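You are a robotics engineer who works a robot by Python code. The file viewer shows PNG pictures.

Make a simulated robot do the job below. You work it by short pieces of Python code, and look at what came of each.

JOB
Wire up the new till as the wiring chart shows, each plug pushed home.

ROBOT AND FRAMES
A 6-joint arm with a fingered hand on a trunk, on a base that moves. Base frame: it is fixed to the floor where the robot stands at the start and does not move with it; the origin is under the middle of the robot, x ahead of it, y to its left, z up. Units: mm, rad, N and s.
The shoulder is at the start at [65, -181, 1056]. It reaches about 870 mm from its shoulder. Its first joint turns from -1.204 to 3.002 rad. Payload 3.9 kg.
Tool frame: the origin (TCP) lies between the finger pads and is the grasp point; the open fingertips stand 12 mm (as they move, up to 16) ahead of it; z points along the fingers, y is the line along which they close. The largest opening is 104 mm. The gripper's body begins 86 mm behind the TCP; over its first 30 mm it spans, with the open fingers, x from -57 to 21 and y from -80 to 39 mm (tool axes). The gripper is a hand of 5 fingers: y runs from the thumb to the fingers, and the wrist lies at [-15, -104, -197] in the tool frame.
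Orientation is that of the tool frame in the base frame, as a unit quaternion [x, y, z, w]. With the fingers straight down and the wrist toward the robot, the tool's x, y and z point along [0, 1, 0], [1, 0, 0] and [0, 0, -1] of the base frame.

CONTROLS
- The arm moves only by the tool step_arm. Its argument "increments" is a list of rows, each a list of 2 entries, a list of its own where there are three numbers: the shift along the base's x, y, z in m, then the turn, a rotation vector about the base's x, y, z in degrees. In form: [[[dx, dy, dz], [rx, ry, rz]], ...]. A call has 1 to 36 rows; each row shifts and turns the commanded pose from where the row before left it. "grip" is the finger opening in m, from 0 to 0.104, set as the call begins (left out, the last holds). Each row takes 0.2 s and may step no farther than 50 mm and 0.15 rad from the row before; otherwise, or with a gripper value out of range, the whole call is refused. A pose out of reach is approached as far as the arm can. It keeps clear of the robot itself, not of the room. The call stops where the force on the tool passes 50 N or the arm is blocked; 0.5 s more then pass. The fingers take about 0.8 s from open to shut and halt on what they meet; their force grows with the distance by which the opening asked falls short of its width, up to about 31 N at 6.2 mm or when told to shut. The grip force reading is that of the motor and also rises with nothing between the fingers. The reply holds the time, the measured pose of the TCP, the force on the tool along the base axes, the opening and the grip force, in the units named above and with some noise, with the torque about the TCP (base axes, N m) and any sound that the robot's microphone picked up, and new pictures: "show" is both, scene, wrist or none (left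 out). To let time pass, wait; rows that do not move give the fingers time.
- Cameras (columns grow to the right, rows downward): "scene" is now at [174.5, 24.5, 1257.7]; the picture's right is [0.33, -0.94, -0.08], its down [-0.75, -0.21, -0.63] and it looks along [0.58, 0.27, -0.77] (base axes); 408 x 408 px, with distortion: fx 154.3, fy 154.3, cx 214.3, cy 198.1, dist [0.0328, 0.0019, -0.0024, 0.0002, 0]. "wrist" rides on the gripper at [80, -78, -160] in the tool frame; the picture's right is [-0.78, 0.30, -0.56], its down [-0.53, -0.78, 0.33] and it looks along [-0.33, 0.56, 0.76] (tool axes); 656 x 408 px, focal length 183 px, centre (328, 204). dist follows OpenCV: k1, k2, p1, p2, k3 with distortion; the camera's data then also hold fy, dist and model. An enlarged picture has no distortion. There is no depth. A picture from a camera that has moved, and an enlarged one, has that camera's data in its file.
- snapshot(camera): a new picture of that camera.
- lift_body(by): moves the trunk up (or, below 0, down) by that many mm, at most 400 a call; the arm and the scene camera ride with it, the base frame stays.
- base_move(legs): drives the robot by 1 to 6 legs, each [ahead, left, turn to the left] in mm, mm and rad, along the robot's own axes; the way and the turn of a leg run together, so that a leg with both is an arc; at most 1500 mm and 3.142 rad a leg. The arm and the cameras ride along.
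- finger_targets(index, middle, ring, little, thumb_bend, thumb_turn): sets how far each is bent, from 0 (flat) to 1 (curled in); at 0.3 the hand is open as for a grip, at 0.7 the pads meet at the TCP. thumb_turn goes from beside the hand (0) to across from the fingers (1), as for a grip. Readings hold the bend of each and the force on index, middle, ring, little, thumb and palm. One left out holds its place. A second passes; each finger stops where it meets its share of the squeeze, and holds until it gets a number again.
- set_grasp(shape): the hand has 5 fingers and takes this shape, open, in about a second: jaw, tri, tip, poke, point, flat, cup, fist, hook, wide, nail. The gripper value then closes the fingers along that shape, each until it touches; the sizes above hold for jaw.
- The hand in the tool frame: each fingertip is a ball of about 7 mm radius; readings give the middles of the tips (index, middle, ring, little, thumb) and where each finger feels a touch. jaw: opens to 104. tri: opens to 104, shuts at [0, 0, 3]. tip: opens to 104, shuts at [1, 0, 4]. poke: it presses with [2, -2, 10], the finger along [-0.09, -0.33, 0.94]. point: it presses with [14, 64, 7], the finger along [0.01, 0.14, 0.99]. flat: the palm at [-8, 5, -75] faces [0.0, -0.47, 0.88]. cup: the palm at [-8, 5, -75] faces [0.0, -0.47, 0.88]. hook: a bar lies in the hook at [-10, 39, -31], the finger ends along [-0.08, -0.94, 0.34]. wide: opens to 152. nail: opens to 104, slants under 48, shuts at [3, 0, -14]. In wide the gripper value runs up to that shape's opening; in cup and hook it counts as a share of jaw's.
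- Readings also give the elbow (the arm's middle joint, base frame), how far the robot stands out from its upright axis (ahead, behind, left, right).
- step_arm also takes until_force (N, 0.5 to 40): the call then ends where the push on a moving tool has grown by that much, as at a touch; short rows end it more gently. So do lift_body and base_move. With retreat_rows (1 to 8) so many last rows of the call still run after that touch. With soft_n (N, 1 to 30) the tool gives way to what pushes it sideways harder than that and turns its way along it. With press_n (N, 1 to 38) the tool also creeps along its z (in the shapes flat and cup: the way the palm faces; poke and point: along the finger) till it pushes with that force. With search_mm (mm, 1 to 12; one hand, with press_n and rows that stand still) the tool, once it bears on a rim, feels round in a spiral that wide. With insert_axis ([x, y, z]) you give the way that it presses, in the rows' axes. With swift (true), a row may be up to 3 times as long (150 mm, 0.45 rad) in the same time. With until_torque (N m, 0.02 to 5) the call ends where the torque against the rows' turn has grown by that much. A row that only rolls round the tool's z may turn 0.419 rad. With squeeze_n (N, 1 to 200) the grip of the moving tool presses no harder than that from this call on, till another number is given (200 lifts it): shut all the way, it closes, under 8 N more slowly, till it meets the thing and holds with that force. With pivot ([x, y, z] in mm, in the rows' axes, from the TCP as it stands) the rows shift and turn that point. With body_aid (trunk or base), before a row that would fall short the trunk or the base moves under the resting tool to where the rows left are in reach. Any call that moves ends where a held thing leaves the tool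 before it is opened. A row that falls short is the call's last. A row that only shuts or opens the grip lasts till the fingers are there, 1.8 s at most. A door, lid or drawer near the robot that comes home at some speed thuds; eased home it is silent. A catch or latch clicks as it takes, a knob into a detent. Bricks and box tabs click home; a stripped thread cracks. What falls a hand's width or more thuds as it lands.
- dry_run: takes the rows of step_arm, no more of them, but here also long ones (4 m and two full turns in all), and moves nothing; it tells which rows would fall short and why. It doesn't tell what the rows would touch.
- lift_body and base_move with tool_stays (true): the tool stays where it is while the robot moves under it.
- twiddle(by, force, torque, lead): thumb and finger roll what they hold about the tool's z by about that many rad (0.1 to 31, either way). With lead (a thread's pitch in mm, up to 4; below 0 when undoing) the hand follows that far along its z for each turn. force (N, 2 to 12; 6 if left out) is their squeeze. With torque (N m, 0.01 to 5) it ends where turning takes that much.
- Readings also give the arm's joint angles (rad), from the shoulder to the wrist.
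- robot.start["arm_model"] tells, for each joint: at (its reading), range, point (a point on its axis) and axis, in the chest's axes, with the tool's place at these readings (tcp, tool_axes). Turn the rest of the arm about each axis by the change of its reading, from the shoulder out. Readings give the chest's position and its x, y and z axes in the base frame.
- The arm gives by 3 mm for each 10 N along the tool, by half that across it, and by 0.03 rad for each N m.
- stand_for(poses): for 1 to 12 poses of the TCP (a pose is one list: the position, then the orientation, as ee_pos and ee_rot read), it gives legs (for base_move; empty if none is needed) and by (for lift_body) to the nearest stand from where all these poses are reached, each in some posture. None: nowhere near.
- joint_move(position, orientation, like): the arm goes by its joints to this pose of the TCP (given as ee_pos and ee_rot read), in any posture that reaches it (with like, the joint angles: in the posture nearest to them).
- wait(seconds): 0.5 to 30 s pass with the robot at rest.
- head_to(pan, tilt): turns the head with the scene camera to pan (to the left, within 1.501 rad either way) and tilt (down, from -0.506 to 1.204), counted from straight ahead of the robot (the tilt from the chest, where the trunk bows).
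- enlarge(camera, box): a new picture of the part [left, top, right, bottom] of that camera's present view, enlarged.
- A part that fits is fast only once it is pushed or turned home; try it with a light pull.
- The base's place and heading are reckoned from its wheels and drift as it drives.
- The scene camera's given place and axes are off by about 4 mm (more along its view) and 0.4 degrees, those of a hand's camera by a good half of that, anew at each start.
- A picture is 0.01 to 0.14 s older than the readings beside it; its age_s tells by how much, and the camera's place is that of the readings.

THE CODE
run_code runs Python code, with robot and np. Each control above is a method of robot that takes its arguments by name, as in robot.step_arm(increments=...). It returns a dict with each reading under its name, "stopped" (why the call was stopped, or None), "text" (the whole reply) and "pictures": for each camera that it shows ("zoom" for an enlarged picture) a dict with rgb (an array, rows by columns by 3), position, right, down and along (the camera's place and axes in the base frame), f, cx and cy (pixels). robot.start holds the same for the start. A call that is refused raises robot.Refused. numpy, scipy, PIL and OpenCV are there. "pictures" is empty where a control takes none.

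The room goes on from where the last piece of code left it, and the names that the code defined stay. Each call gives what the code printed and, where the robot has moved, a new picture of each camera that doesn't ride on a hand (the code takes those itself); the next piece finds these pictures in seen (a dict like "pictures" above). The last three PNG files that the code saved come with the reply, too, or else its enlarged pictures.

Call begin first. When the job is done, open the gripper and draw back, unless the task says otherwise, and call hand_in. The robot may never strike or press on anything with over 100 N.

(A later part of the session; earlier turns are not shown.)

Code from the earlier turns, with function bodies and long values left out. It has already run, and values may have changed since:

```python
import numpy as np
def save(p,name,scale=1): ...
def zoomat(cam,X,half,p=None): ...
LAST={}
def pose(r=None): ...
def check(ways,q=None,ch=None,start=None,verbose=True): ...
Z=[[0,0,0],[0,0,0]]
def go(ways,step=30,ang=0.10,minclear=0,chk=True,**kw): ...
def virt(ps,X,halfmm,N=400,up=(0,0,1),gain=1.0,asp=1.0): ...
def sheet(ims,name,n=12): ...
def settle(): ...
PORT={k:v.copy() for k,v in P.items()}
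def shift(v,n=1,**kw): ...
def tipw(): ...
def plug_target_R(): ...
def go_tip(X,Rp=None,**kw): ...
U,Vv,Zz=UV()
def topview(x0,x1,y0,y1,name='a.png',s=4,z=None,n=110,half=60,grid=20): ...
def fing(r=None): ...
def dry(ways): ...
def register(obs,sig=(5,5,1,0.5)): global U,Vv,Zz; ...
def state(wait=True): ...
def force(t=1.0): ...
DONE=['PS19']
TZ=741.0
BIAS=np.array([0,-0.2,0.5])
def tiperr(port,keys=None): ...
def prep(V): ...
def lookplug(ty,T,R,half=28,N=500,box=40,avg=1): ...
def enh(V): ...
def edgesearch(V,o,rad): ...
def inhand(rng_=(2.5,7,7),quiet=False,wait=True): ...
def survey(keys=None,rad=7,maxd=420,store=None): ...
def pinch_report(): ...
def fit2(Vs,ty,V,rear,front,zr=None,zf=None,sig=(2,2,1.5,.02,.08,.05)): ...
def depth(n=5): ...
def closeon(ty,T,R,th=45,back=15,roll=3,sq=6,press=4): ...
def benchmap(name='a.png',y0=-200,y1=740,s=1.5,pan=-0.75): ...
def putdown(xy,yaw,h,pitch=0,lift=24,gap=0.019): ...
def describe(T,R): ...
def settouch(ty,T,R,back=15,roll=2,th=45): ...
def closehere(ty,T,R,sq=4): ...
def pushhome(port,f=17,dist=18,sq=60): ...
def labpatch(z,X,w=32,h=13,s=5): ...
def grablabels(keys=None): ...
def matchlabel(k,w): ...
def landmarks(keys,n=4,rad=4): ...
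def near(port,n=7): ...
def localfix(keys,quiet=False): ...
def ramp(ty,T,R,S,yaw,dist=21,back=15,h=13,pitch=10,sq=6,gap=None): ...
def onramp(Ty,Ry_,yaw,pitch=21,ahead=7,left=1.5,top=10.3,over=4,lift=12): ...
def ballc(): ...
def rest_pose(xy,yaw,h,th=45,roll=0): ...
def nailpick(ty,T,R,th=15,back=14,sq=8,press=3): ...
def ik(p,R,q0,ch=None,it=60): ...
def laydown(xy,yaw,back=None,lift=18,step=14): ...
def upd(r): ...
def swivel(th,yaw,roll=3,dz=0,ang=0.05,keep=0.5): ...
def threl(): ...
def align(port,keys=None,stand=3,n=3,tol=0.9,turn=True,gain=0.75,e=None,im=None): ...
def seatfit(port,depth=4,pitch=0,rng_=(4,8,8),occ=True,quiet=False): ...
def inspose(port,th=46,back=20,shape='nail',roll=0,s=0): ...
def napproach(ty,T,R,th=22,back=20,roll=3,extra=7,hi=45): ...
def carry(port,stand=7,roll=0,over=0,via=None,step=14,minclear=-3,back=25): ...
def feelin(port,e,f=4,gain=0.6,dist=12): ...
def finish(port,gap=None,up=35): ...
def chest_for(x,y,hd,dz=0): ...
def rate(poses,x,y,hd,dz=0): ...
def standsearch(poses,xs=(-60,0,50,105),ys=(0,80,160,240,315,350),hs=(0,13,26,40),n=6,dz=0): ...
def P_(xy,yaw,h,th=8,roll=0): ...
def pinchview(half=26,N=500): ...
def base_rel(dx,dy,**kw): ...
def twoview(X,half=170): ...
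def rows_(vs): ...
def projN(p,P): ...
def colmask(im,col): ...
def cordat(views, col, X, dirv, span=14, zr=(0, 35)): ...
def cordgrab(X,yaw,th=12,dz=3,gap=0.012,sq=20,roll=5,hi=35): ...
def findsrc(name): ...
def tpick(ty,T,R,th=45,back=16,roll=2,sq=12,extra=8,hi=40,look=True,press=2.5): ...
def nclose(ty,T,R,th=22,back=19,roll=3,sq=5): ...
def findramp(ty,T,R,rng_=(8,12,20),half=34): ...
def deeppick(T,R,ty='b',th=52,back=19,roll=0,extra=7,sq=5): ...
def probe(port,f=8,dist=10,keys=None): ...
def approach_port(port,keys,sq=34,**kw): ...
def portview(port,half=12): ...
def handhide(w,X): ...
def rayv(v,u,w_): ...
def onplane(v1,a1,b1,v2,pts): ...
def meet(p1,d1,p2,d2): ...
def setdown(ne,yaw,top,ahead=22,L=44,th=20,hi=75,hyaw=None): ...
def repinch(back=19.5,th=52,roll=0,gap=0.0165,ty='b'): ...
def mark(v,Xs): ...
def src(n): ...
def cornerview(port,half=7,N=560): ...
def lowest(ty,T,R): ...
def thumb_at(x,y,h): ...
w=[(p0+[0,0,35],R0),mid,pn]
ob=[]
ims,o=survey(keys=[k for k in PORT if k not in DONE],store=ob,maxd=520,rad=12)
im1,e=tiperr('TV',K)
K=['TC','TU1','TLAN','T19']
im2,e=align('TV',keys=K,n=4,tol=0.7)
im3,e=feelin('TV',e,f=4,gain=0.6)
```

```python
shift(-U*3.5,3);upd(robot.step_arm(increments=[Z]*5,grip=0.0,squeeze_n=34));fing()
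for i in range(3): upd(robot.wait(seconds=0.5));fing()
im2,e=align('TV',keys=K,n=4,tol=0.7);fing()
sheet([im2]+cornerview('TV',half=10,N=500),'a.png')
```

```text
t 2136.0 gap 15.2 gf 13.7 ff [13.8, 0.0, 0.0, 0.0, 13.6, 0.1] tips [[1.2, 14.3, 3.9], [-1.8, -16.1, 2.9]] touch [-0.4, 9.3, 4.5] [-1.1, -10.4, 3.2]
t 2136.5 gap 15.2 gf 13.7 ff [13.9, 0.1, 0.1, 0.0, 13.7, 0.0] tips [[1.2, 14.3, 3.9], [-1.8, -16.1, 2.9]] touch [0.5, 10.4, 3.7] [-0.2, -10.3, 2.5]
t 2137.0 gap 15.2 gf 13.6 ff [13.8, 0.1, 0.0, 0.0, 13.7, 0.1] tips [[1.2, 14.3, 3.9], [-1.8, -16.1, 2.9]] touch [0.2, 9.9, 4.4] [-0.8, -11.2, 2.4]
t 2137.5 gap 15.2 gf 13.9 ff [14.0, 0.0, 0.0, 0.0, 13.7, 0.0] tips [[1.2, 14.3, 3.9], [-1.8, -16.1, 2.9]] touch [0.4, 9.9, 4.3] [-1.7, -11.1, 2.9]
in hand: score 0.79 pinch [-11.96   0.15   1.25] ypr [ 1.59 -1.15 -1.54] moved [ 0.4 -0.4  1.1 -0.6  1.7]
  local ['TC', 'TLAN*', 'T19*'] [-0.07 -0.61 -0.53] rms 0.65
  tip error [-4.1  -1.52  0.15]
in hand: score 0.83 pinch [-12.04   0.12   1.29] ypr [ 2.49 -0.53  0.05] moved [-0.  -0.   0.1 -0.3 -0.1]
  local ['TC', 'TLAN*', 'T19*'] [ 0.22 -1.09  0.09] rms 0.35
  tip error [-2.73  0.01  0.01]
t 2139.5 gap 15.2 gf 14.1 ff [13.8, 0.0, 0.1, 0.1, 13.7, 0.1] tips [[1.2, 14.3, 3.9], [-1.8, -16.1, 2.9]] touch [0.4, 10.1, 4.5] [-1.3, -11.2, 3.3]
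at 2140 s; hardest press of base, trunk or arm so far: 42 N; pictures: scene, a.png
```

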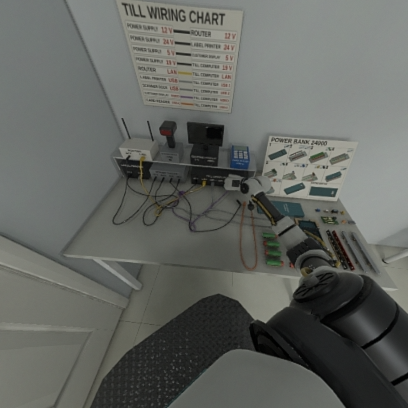

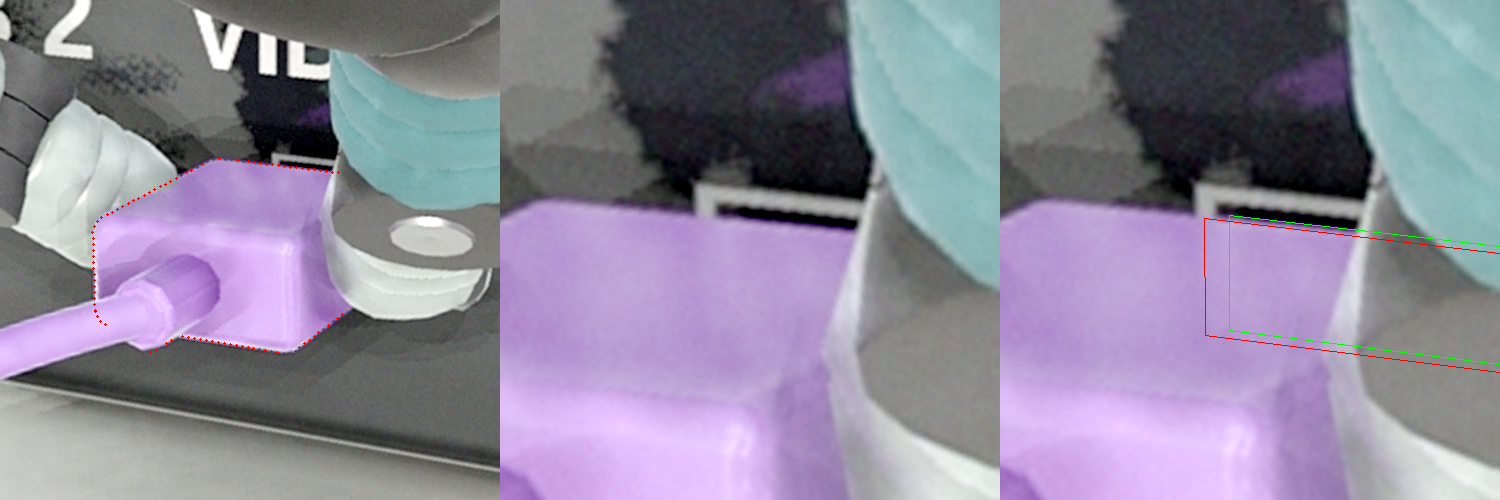

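```python
print(BIAS)
im3,e=feelin('TV',e+np.array([0,-0.9,0.9]),f=4,gain=0.7);fing()
sheet([im3]+cornerview('TV',half=10,N=500),'a.png')
```

```text
[ 0.  -0.2  0.5]
  >> 2142.6 stopped in row 7: the force on the tool changed by as much as was asked; the commanded pos {}
  moved [ 1.94 -2.73  0.49] -> depth by hand -0.8 force [-2.02 -1.93  0.13] base [-0.26 -0.11  0.17]
in hand: score 0.81 pinch [-11.53  -0.01   0.69] ypr [ 3.41 -2.4  -3.66] moved [-0.2 -0.1 -1.5  0.9 -2.9]
  local ['TC', 'TLAN*', 'T19*'] [-0.07 -1.51  0.25] rms 0.35
  tip error [-0.31 -0.53  0.81]
t 2143.7 gap 13.0 gf 30.8 ff [29.7, 0.0, 0.0, 0.0, 30.5, 0.0] tips [[1.7, 13.0, 4.3], [-2.6, -14.0, 2.9]] touch [1.2, 10.8, 3.7] [-1.8, -10.3, 3.5]
at 2144 s; hardest press of base, trunk or arm so far: 42 N; pictures: scene, a.png
```

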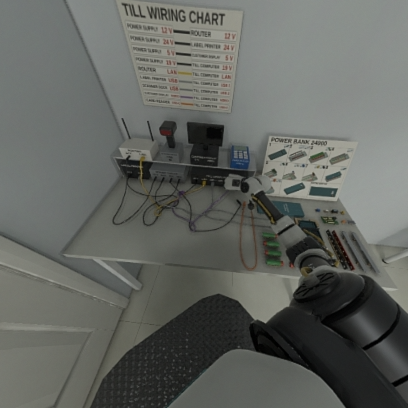

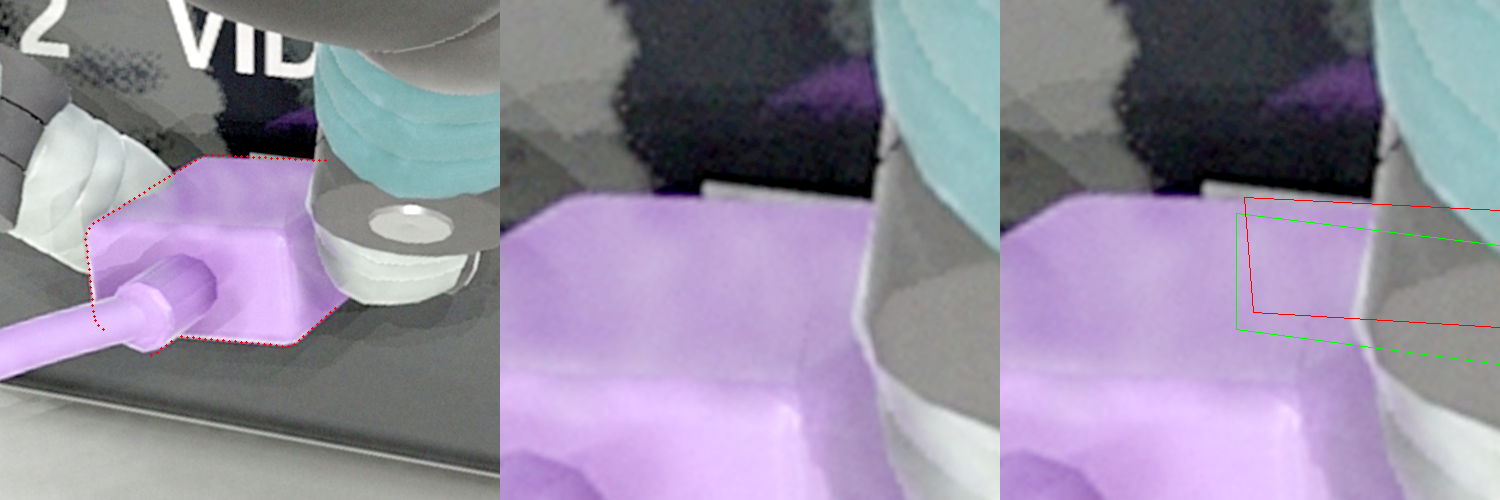

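```python
X=tipw()-Zz*1.3+Vv*0.6-U*0.3
go_tip(X,plug_target_R(),chk=False,step=0.7,ang=0.012);upd(robot.step_arm(increments=[Z]));print(force(0.5));fing()
im3,e=tiperr('TV',K)
a=cornerview('TV',half=10,N=500)[1]
im4,e=probe('TV',f=5,dist=6,keys=K)
sheet([a,im4,cornerview('TV',half=10,N=500)[1]],'a.png')
```

```text
[-1.26 -2.06  0.2 ]
t 2146.5 gap 13.2 gf 30.8 ff [27.8, 0.1, 0.0, 0.1, 30.1, 0.0] tips [[0.4, 13.1, 3.8], [-0.8, -14.6, 2.9]] touch [0.6, 10.8, 2.5] [-0.9, -10.2, 2.8]
in hand: score 0.81 pinch [-11.51   0.01   1.05] ypr [0.64 1.16 3.08] moved [-0.4  0.1  1.4 -2.2  2.9]
  local ['TC'] [-0.04 -2.83 -0.19] rms 0.04
  tip error [0.01 0.08 0.21]
  >> 2148.9 stopped in row 7: the force on the tool changed by as much as was asked; the commanded pos {}
moved [-0.35  1.37  0.87] [-2.82 -3.81  1.  ]
in hand: score 0.80 pinch [-12.03   0.45   0.82] ypr [ 0.67 -2.43  1.4 ] moved [ 0.3  0.5 -2.8  0.2 -1.6]
  local ['TC', 'TU1*', 'TLAN*', 'T19*'] [ 0.02 -1.4   1.49] rms 0.51
  tip error [ 0.01 -0.11  0.69]
t 2150.0 gap 13.2 gf 31.1 ff [27.1, 0.0, 0.1, 0.0, 32.0, 0.0] tips [[0.7, 14.3, 4.1], [-0.8, -14.6, 2.9]] touch [1.0, 11.1, 3.7] [-0.9, -10.1, 3.1]
at 2150 s; hardest press of base, trunk or arm so far: 42 N; pictures: scene, a.png
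```

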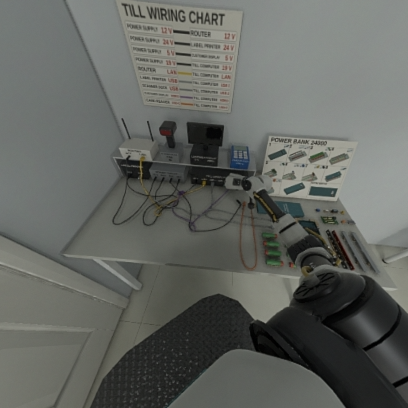

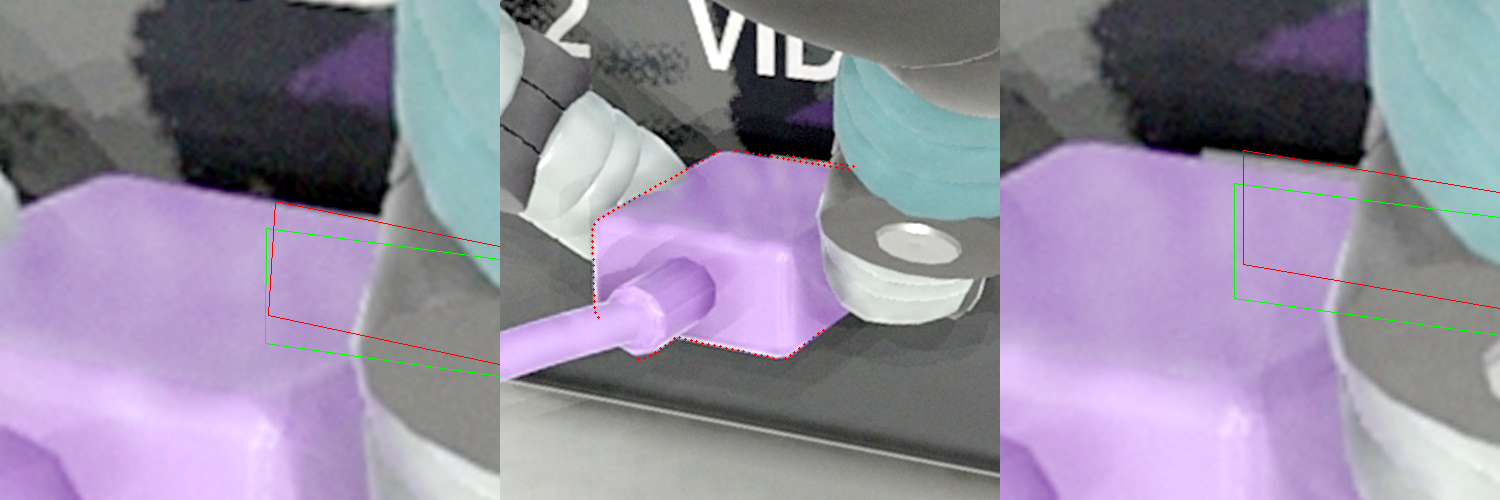

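```python
shift(-Vv*1.3+Zz*0.3,2,hold=1);print(force(0.6))
im4,e=probe('TV',f=8,dist=10,keys=K)
sheet([im4,cornerview('TV',half=10,N=500)[1]],'a.png')
```

```text
[-2.2  -3.87  0.69]
  >> 2153.4 stopped in row 9: the force on the tool changed by as much as was asked; the commanded pos {}
moved [ 3.38 -1.47 -0.17] [-2.59 -2.26  0.74]
in hand: score 0.78 pinch [-11.9   -0.1    1.27] ypr [ 2.11 -0.5   1.56] moved [-0.  -0.1  2.   0.9  0.2]
  local ['TC', 'TU1*', 'TLAN*', 'T19*'] [ 0.85 -2.49 -0.55] rms 0.33
  tip error [ 1.41 -0.21  0.5 ]
t 2154.6 gap 13.4 gf 31.4 ff [28.6, 0.0, 0.1, 0.0, 31.0, 0.0] tips [[0.7, 14.3, 4.1], [-1.0, -15.3, 2.5]] touch [1.3, 11.8, 2.7] [-0.7, -9.4, 3.6]
at 2155 s; hardest press of base, trunk or arm so far: 42 N; pictures: scene, a.png
```

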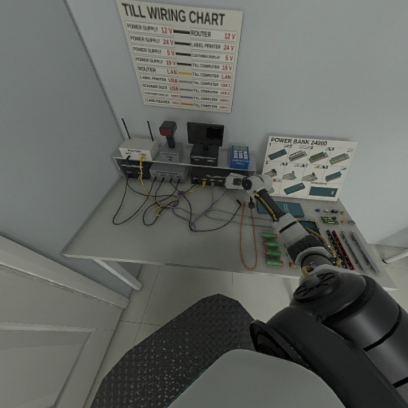

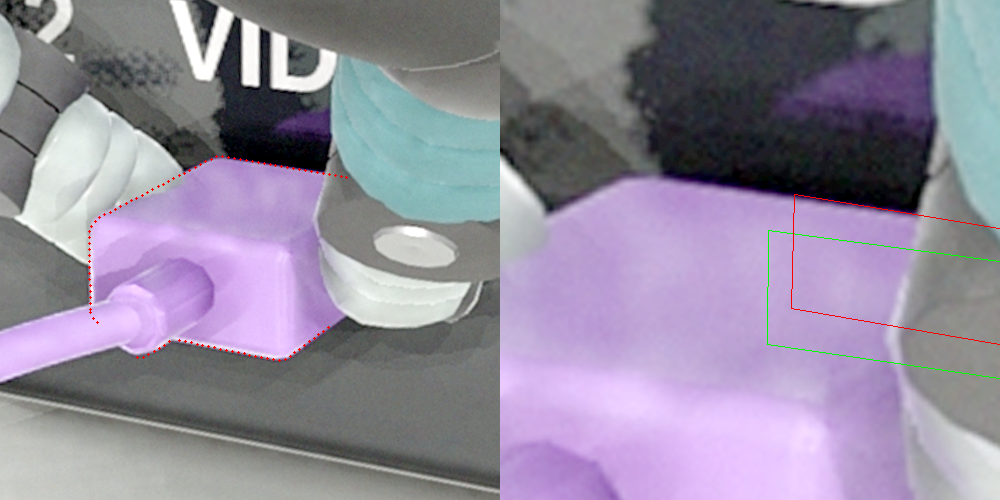

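```python
shift(-Vv*0.8,1)
ok,im,e=pushhome('TV',f=17,dist=16,sq=40);print(ok);ims=[im]
if ok: ims+=finish('TV')
sheet(ims,'a.png');print(DONE)
```

```text
t 2155.4 gap 13.5 gf 31.3 ff [28.5, 0.0, 0.0, 0.0, 30.6, 0.0] tips [[0.7, 14.3, 4.1], [0.3, -15.1, 3.9]] touch [1.0, 11.5, 3.3] [-0.3, -10.0, 3.9]
  >> 2159.2 stopped in row 16: the force on the tool changed by as much as was asked; the commanded po {'heard': 'snap'}
F [-5.5, -1.1, 0.6]
t 2159.2 gap 14.3 gf 31.3 ff [30.7, 0.0, 0.0, 0.0, 31.7, 0.0] tips [[0.7, 14.3, 4.1], [-0.1, -14.0, 1.6]] touch [1.2, 11.5, 3.3] [0.2, -9.6, 2.1]
in hand: score 0.81 pinch [-11.74   0.05   1.68] ypr [ 2.11 -0.89  3.72] moved [-0.9  0.6 -0.7 -0.5  1.7]
  local ['TC', 'TU1*', 'TLAN*', 'T19*'] [ 0.41 -0.82  0.11] rms 0.23
  tip error [7.27 0.29 0.07]
  force [-6.73 -1.45  1.09]
True
unloaded [ 0.99  0.69 -0.7 ]
['PS19', 'PS24', 'P24', 'PS12', 'T19', 'TLAN', 'TU1', 'PS5', 'PUSB', 'R12', 'RLAN', 'TV']
at 2166 s; hardest press of base, trunk or arm so far: 42 N; pictures: scene, a.png
```

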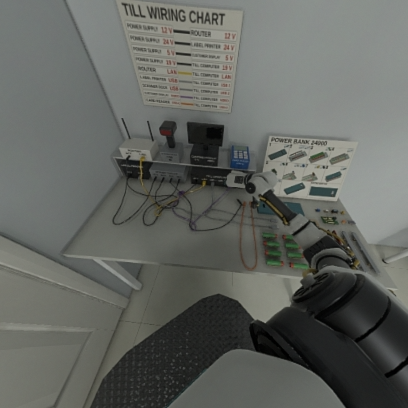

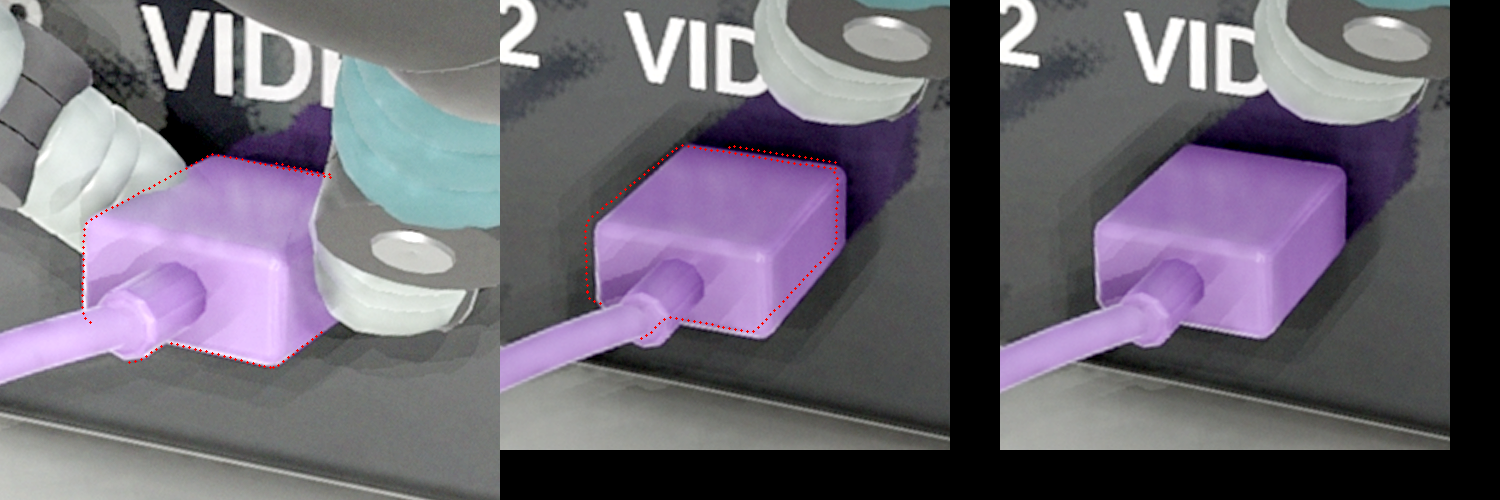

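```python
p,Rm=pose();w=[(p+[-30,0,35],Rm),P_((735,320),5,110,th=30,roll=3)]
print(dry(w).split('\n')[0]);print(check(w));go(w,minclear=5,step=25);settle();_=state()
grablabels()
zA=zoomat('wrist',[750,345,TZ+10],60)
topview(660,840,250,430,'a.png',s=5,z=TZ+12);
X=np.array([748,348,TZ+10.]);sheet([enh(prep(virt(zA,X,50,700)))],'b.png')
```

```text
every row is in reach
check: clear (51.8, 'hand12', 'shelf') margin 0.53 q6 0.66 q [ 0.66  0.13  0.    1.64  0.45 -1.4  -1.07]
((51.8, 'hand12', 'shelf'), np.float64(0.5297393836561094), array([ 0.66,  0.13,  0.  ,  1.64,  0.45, -1.4 , -1.07]))
too few
at 2170 s; hardest press of base, trunk or arm so far: 42 N; pictures: scene, a.png, b.png
```

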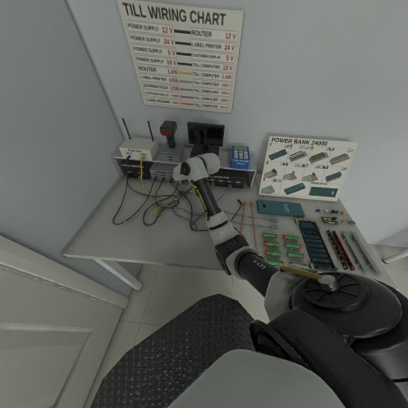

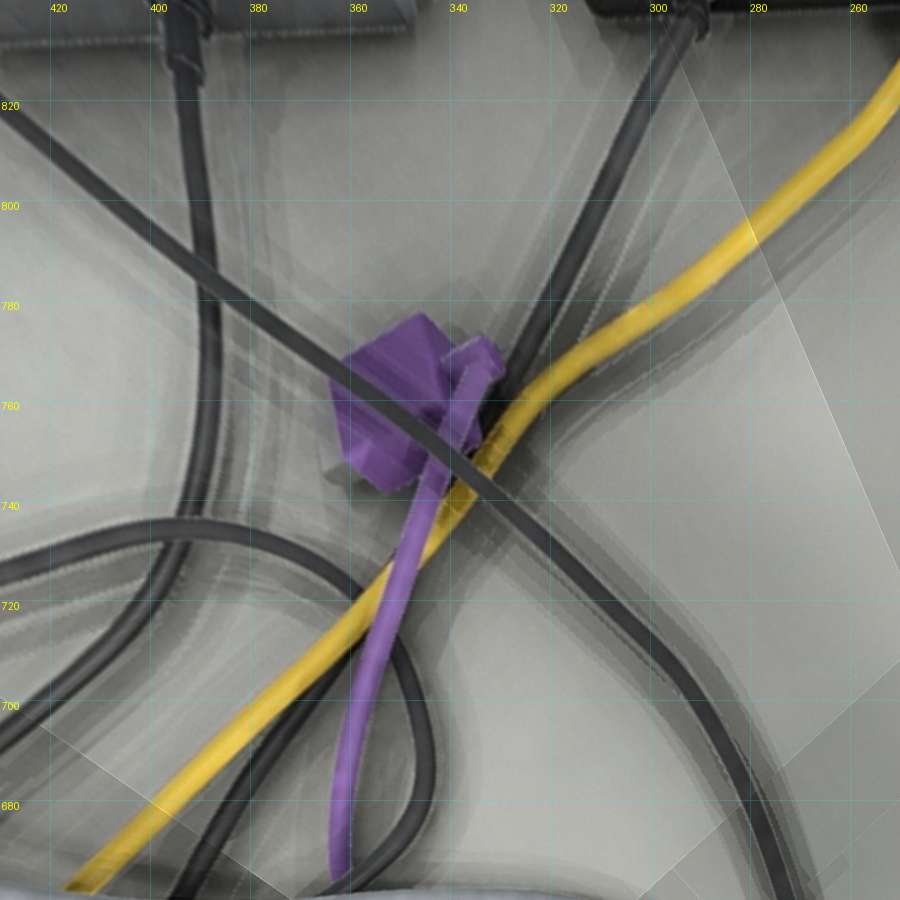

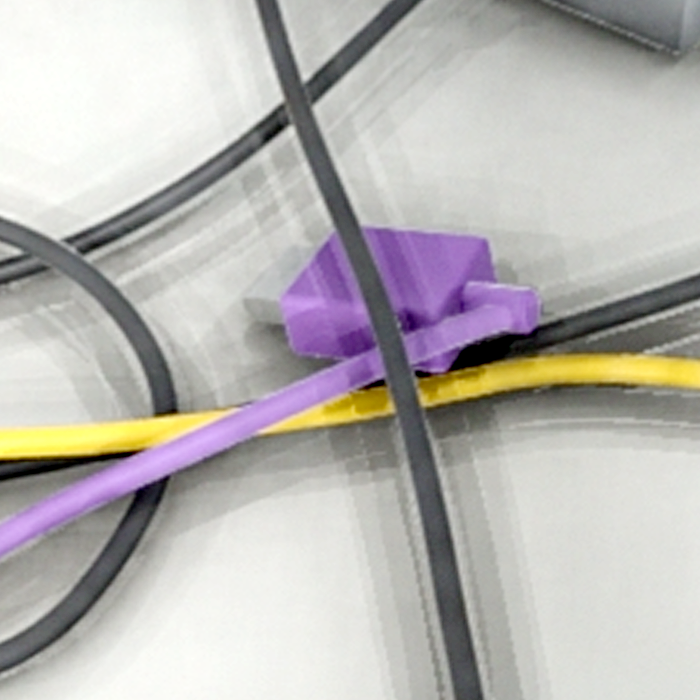

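```python
zA=zoomat('wrist',[710,355,TZ+10],50)
upd(robot.set_grasp(shape='nail'));upd(robot.step_arm(increments=[Z],grip=0.012))
go(P_((700,365),-25,70,th=22,roll=5),minclear=5,step=15);settle();_=state()
zB=zoomat('wrist',[710,355,TZ+10],50)
for x in (725,712,700,688,676): print(cordat([zA,zB],'p',np.r_[x,355,TZ],[1,-0.25,0],span=18))
for x in (725,712,700,688): print('y',cordat([zA,zB],'y',np.r_[x,355+(725-x),TZ],[1,-1,0],span=18))
topview(640,800,280,420,'a.png',s=5,z=TZ+12);None
```

```text
(array([724.76, 354.03, 747.5 ]), np.float64(3.5511922684946278))
(array([712.85, 358.4 , 747.75]), np.float64(4.6014742208531425))
(array([702.12, 363.49, 745.5 ]), np.float64(3.7290665921595867))
(array([691.09, 367.37, 743.25]), np.float64(3.474785407631255))
(array([679.64, 369.55, 742.25]), np.float64(3.2682842726345864))
y (array([727.47, 357.47, 747.5 ]), np.float64(0.6618457389864183))
y (array([716.42, 372.42, 741.  ]), np.float64(4.817433649665997))
y (array([705.13, 385.13, 741.  ]), np.float64(4.426166816979415))
y (array([688.71, 392.71, 748.5 ]), np.float64(4.086562080942997))
at 2176 s; hardest press of base, trunk or arm so far: 42 N; pictures: scene, a.png
```

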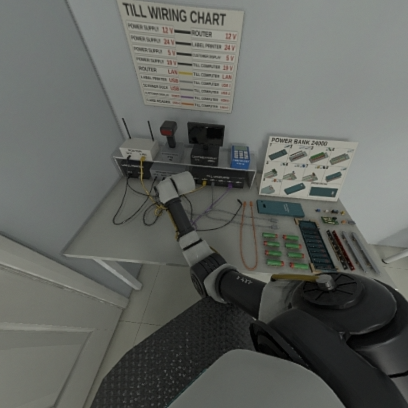

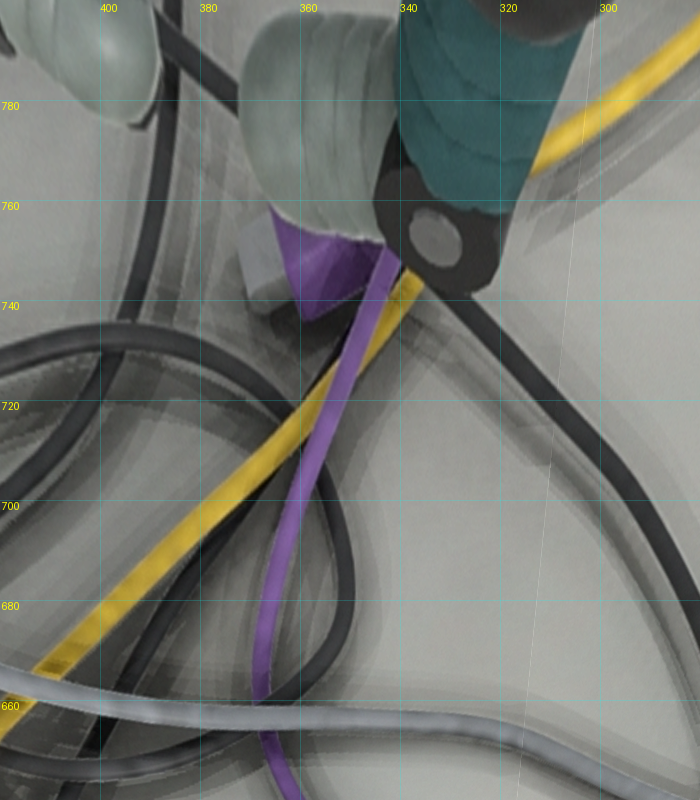

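```python
im=cordgrab(np.array([684,370,TZ+4.]),-8,th=20,dz=3,gap=0.010)
shift([0,0,10],2,hold=1);_=state();fing()
sheet([im,pinchview(55)],'a.png');save(LAST['w'],'b.png',1.5)
```

```text
>> 2181.3 stopped in row 6: the force on the tool changed by as much as was asked; the commanded pos {}
t 2186.6 gap 0.1 gf 20.0 ff [0.1, 0.0, 0.0, 0.0, 0.1, 0.1] tips [[5.2, 2.7, -14.2], [1.9, -5.8, -15.7]] touch None None
t 2188.5 gap 0.1 gf 19.8 ff [0.0, 0.0, 0.0, 0.0, 0.0, 0.0] tips [[5.3, 2.7, -12.9], [1.9, -4.9, -14.9]] touch None None
at 2189 s; hardest press of base, trunk or arm so far: 42 N; pictures: scene, a.png, b.png
```

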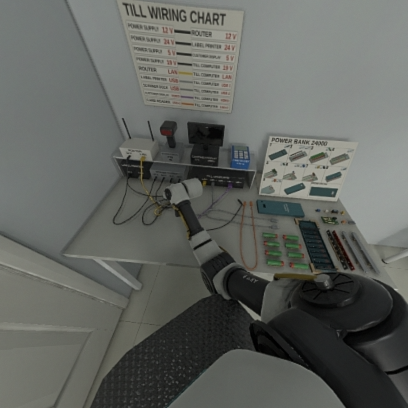

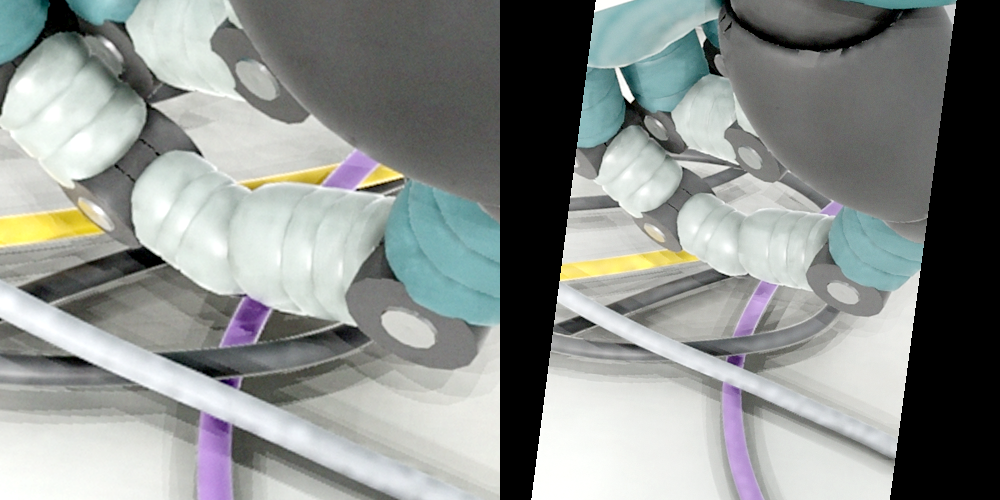

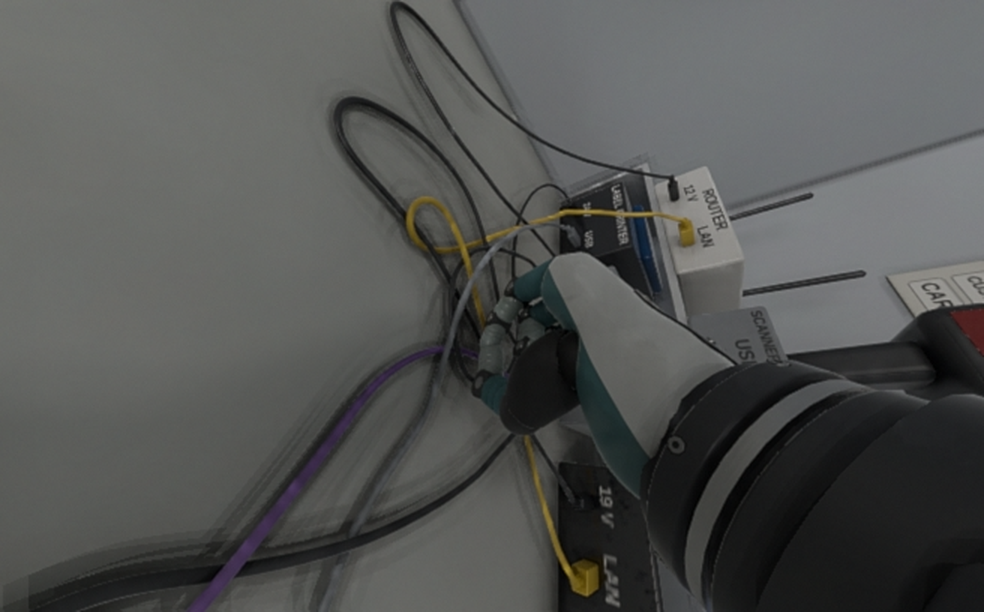

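```python
upd(robot.step_arm(increments=[Z]*2,grip=0.012));shift([0,0,30],3)
go(P_((700,365),-25,75,th=22,roll=5),minclear=5,step=15);settle();_=state();zB=zoomat('wrist',[725,350,TZ+10],60)
go(P_((705,330),45,85,th=24,roll=5),minclear=5,step=15);settle();_=state();zC=zoomat('wrist',[725,350,TZ+10],60)
print(zB['position'],zC['position'])
for x in (755,745,735,725,712,700,688,676): print(cordat([zB,zC],'p',np.r_[x,352,TZ],[1,-0.25,0],span=22))
for x in (755,740,725,712,700): print('y',cordat([zB,zC],'y',np.r_[x,352+(725-x),TZ],[1,-1,0],span=18))
X=np.array([735,350,TZ+10.]);sheet([enh(prep(virt(zB,X,55,700))),enh(prep(virt(zC,X,55,700)))],'a.png')
```

```text
[548.58 337.52 915.5 ] [673.84 174.55 922.73]
(array([759.06, 368.25, 748.25]), np.float64(5.289999999999999))
(array([745.79, 355.15, 754.75]), np.float64(4.7351823421408845))
(array([736.09, 356.37, 756.25]), np.float64(4.150116075627194))
(array([726.94, 359.76, 754.75]), np.float64(4.032562290122399))
(array([714.85, 363.4 , 753.25]), np.float64(3.0864783638047317))
(array([703.27, 365.1 , 751.25]), np.float64(3.634962871171232))
(array([691.4 , 365.58, 749.5 ]), np.float64(3.5028430446653434))
(array([679.27, 365.1 , 746.75]), np.float64(3.300240414198066))
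y (array([744.22, 311.22, 775.75]), np.float64(2.406013562006161))
y (array([749.19, 346.19, 741.  ]), np.float64(2.3366264582275598))
y (array([730.13, 357.13, 744.5 ]), np.float64(4.822884062388505))
y (array([717.48, 370.48, 741.  ]), np.float64(3.235200012954141))
y (array([703.01, 380.01, 745.5 ]), np.float64(4.017686227713822))
at 2199 s; hardest press of base, trunk or arm so far: 42 N; pictures: scene, a.png
```

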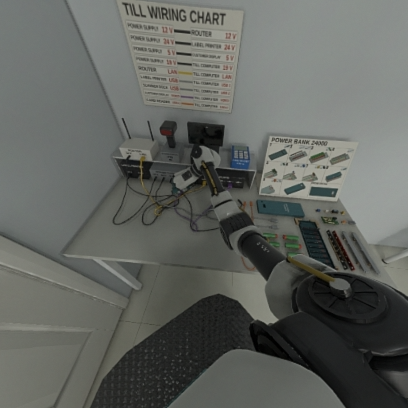

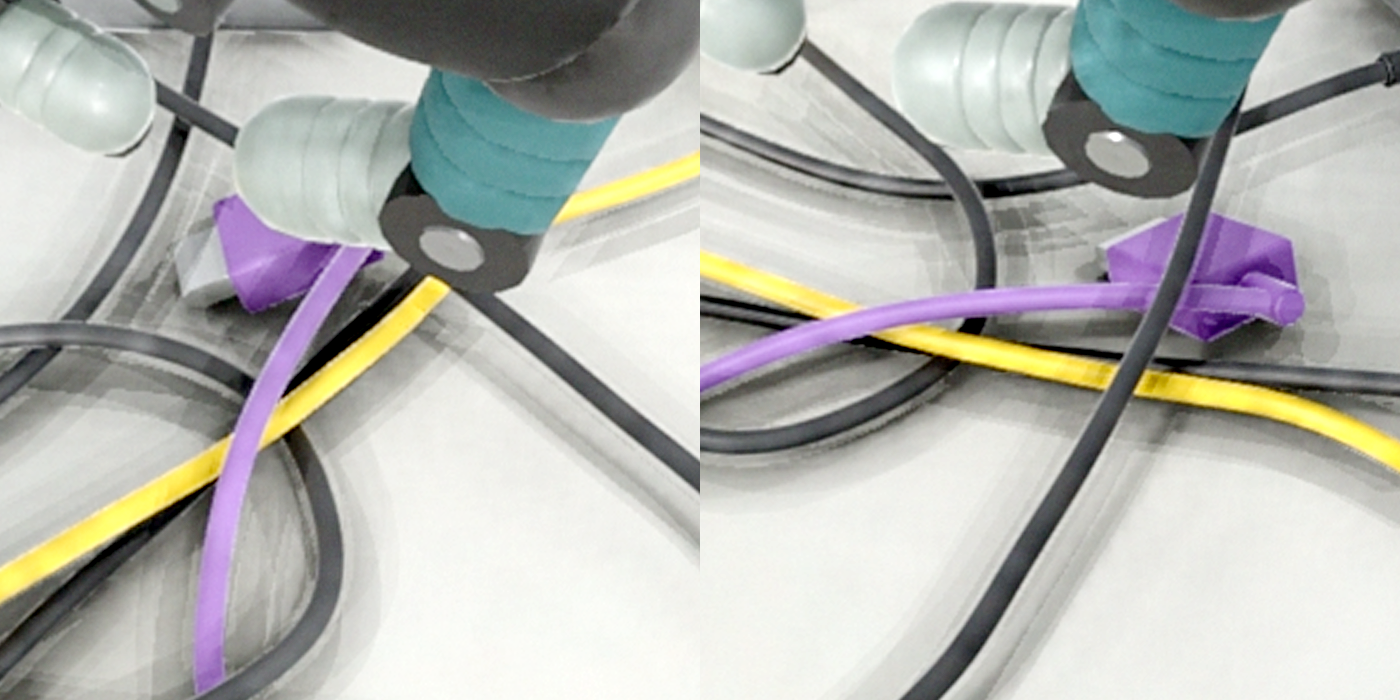

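```python
im=cordgrab(np.array([727.5,359.5,754.8]),-12,th=18,dz=1.0,gap=0.012)
shift([-3,0,8],2,hold=1);_=state();fing()
sheet([im,pinchview(55)],'a.png')
```

```text
t 2206.1 gap 0.0 gf 19.6 ff [0.0, 0.1, 0.0, 0.0, 0.0, 0.0] tips [[3.5, 3.7, -12.9], [2.7, -9.5, -15.0]] touch None None
t 2207.4 gap 0.0 gf 20.3 ff [0.1, 0.1, 0.0, 0.0, 0.1, 0.1] tips [[3.5, 3.7, -12.9], [2.7, -9.5, -15.0]] touch None None
at 2207 s; hardest press of base, trunk or arm so far: 42 N; pictures: scene, a.png
```

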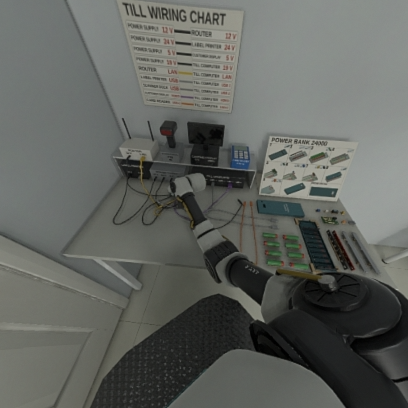

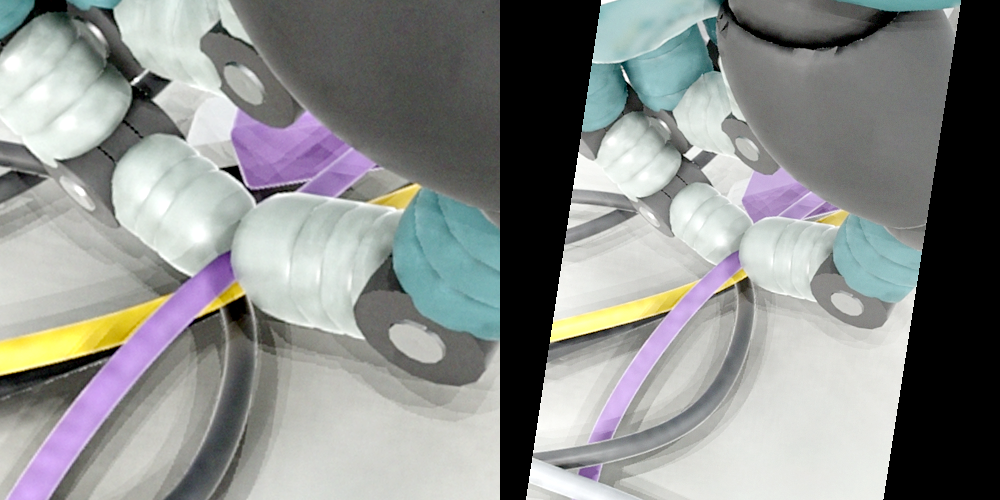

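```python
ways=[P_((695,358),-12,32,th=18,roll=5),P_((660,355),-12,55,th=18,roll=5),P_((655,345),-12,110,th=20,roll=5)]
print(dry(ways).split('\n')[0]);print(check(ways))
go(ways,step=8,minclear=3,until_force=2.5);print(force(0.5));_=state();fing()
twoview([700,345,TZ+30],110);save(LAST['w'],'b.png',1.5)
```

```text
every row is in reach
check: clear (25.7, 'hand8', 'table') margin 0.29 q6 1.19 q [ 0.56 -0.11  0.    1.76  0.11 -1.45 -0.75]
((25.7, 'hand8', 'table'), np.float64(0.29307474698613856), array([ 0.56, -0.11,  0.  ,  1.76,  0.11, -1.45, -0.75]))
  >> 2208.9 stopped in row 3: the force on the tool changed by as much as was asked; the commanded pos {}
STOPPED stopped in row 3: the force on the tool changed by as much as was asked; the commanded pose now lies on the row's line, as far along as the tool got
[ 1.57 -1.66 -0.2 ]
t 2209.9 gap 0.0 gf 19.8 ff [0.0, 0.0, 0.0, 0.0, 0.0, 0.1] tips [[3.5, 3.7, -12.9], [2.7, -9.5, -15.0]] touch None None
at 2210 s; hardest press of base, trunk or arm so far: 42 N; pictures: scene, a.png, b.png
```

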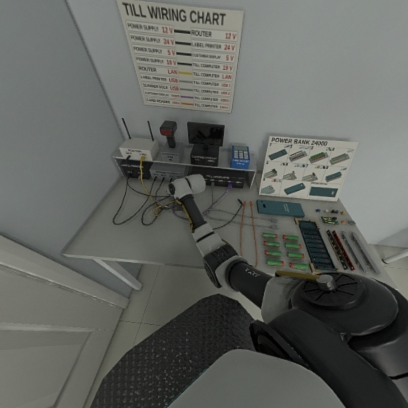

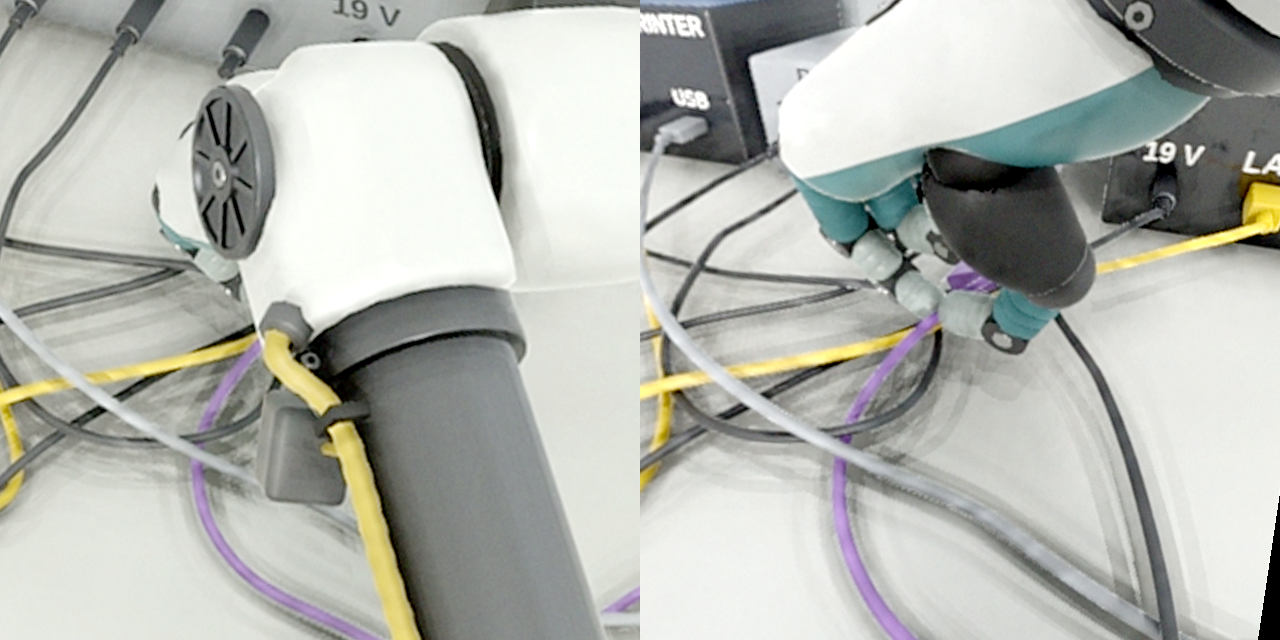

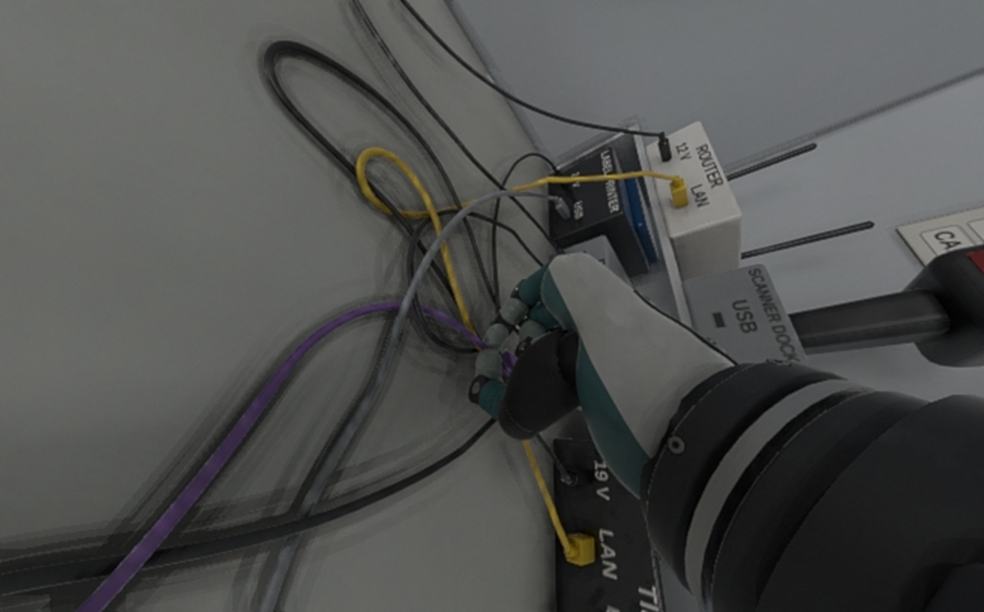

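```python
a=pinchview(30)
go([P_((727,358),-12,17,th=18,roll=5)],step=5,minclear=3);upd(robot.step_arm(increments=[Z]*3,grip=0.012));shift([0,0,30],4)
go(P_((690,365),-25,85,th=22,roll=5),minclear=5,step=15);settle();_=state();zB=zoomat('wrist',[725,350,TZ+10],60)
go(P_((700,320),45,90,th=24,roll=5),minclear=5,step=15);settle();_=state();zC=zoomat('wrist',[725,350,TZ+10],60)
for x in (745,735,725,712,700,688,676): print(cordat([zB,zC],'p',np.r_[x,358,TZ],[1,-0.25,0],span=22))
X=np.array([735,350,TZ+10.]);sheet([a,enh(prep(virt(zB,X,55,600))),enh(prep(virt(zC,X,55,600)))],'a.png')
```

```text
(array([744.21, 354.85, 756.75]), np.float64(4.517783391412636))
(array([734.45, 355.82, 757.5 ]), np.float64(3.1256713709735098))
(array([725.3 , 359.21, 754.25]), np.float64(3.6931574206653717))
(array([712.97, 361.88, 753.  ]), np.float64(4.729455108180492))
(array([701.52, 364.06, 750.75]), np.float64(4.259856565480283))
(array([689.64, 364.55, 748.25]), np.float64(3.4328837919328903))
(array([677.46, 363.82, 745.75]), np.float64(2.93082105851455))
at 2221 s; hardest press of base, trunk or arm so far: 42 N; pictures: scene, a.png
```

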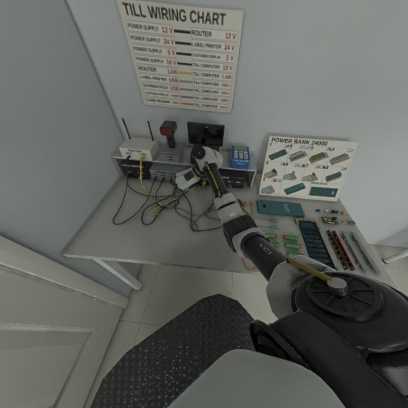

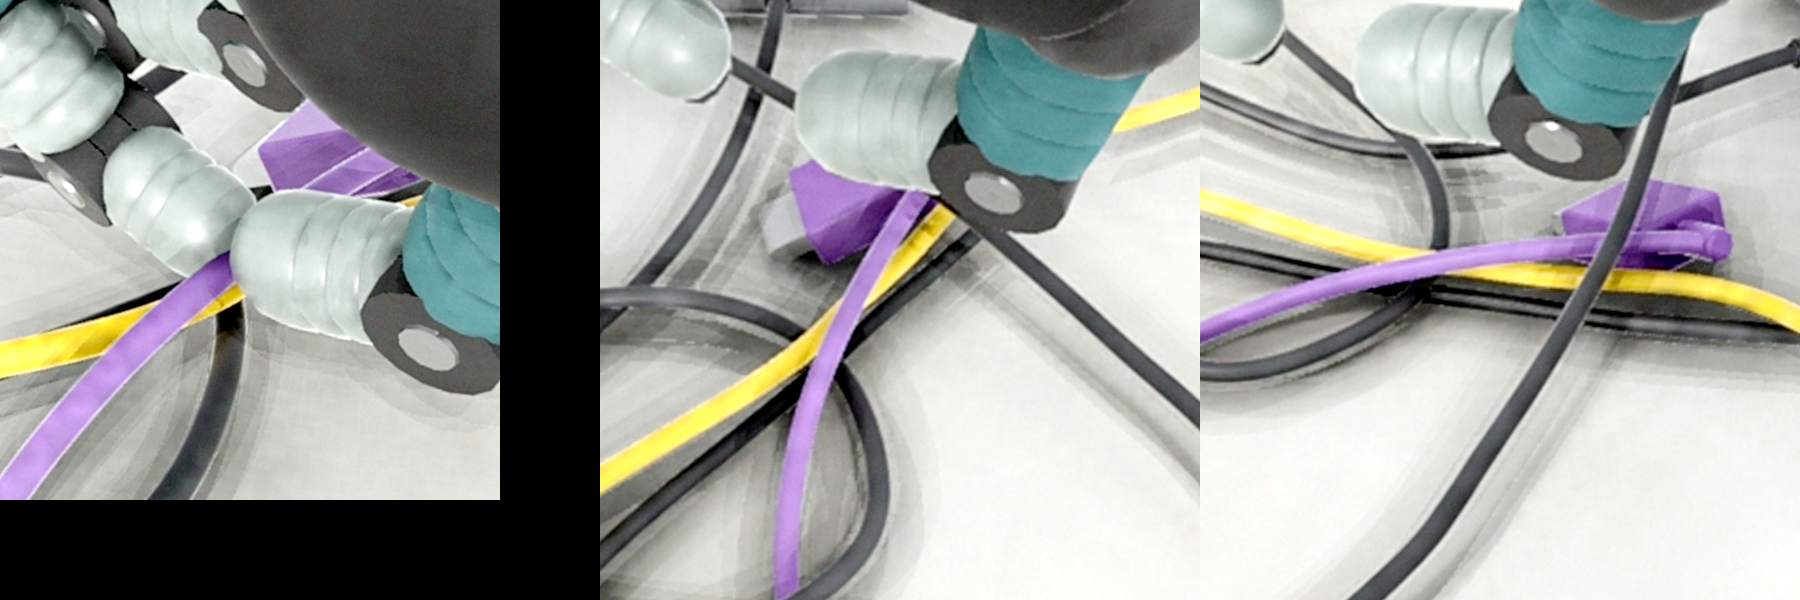

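```python
go(P_((694,364),-5,50,th=18,roll=5),minclear=5,step=15)
im=cordgrab(np.array([693,364.8,749.0]),-5,th=18,dz=1.2,gap=0.010)
shift([-2,0,10],2,hold=1);_=state();fing()
sheet([im,pinchview(55)],'a.png')
```

```text
t 2229.0 gap 0.0 gf 19.9 ff [0.1, 0.1, 0.0, 0.1, 0.1, 0.1] tips [[3.6, 3.4, -12.9], [2.2, -8.4, -15.0]] touch None None
t 2230.3 gap 0.0 gf 20.1 ff [0.1, 0.0, 0.0, 0.0, 0.0, 0.0] tips [[3.6, 3.4, -12.9], [2.2, -8.4, -15.0]] touch None None
at 2230 s; hardest press of base, trunk or arm so far: 42 N; pictures: scene, a.png
```

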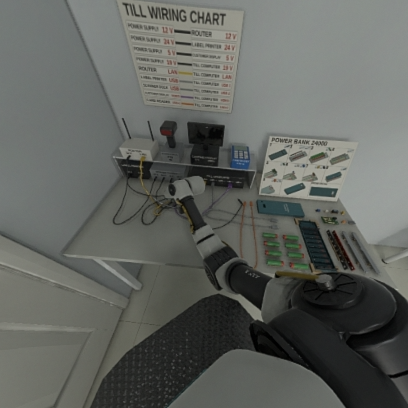

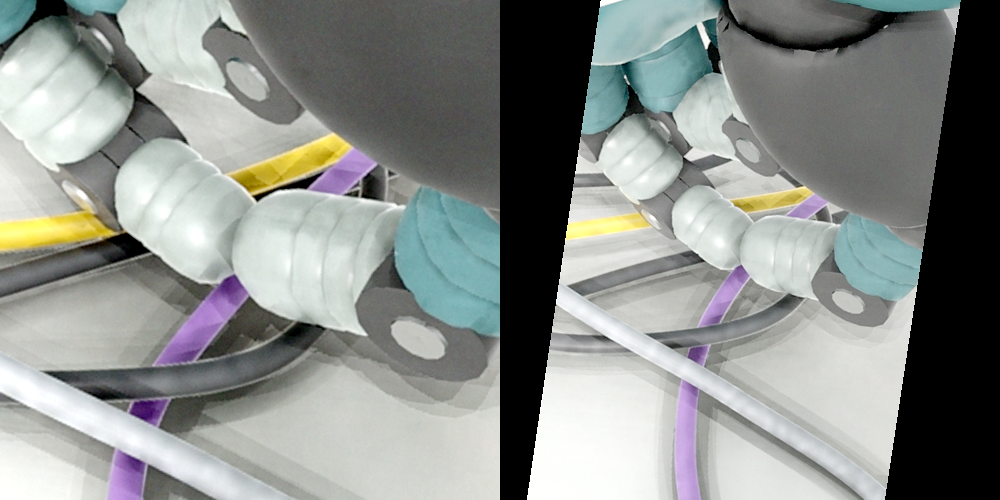

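```python
ways=[P_((675,358),-5,35,th=18,roll=5),P_((635,345),-5,65,th=18,roll=5),P_((630,340),-5,90,th=20,roll=5)]
print(dry(ways).split('\n')[0]);print(check(ways))
go(ways,step=8,minclear=3,until_force=2.5);print(force(0.5));_=state();fing()
twoview([690,345,TZ+30],110);save(LAST['w'],'b.png',1.5)
```

```text
every row is in reach
check: clear (28.7, 'hand8', 'table') margin 0.30 q6 1.26 q [ 0.49 -0.1   0.    1.82  0.21 -1.46 -0.86]
((28.7, 'hand8', 'table'), np.float64(0.29920640167496415), array([ 0.49, -0.1 ,  0.  ,  1.82,  0.21, -1.46, -0.86]))
[ 1.03  0.09 -0.3 ]
t 2235.8 gap 0.0 gf 20.0 ff [0.0, 0.0, 0.1, 0.0, 0.1, 0.1] tips [[3.6, 3.4, -12.9], [2.2, -8.4, -15.0]] touch None None
at 2236 s; hardest press of base, trunk or arm so far: 42 N; pictures: scene, a.png, b.png
```

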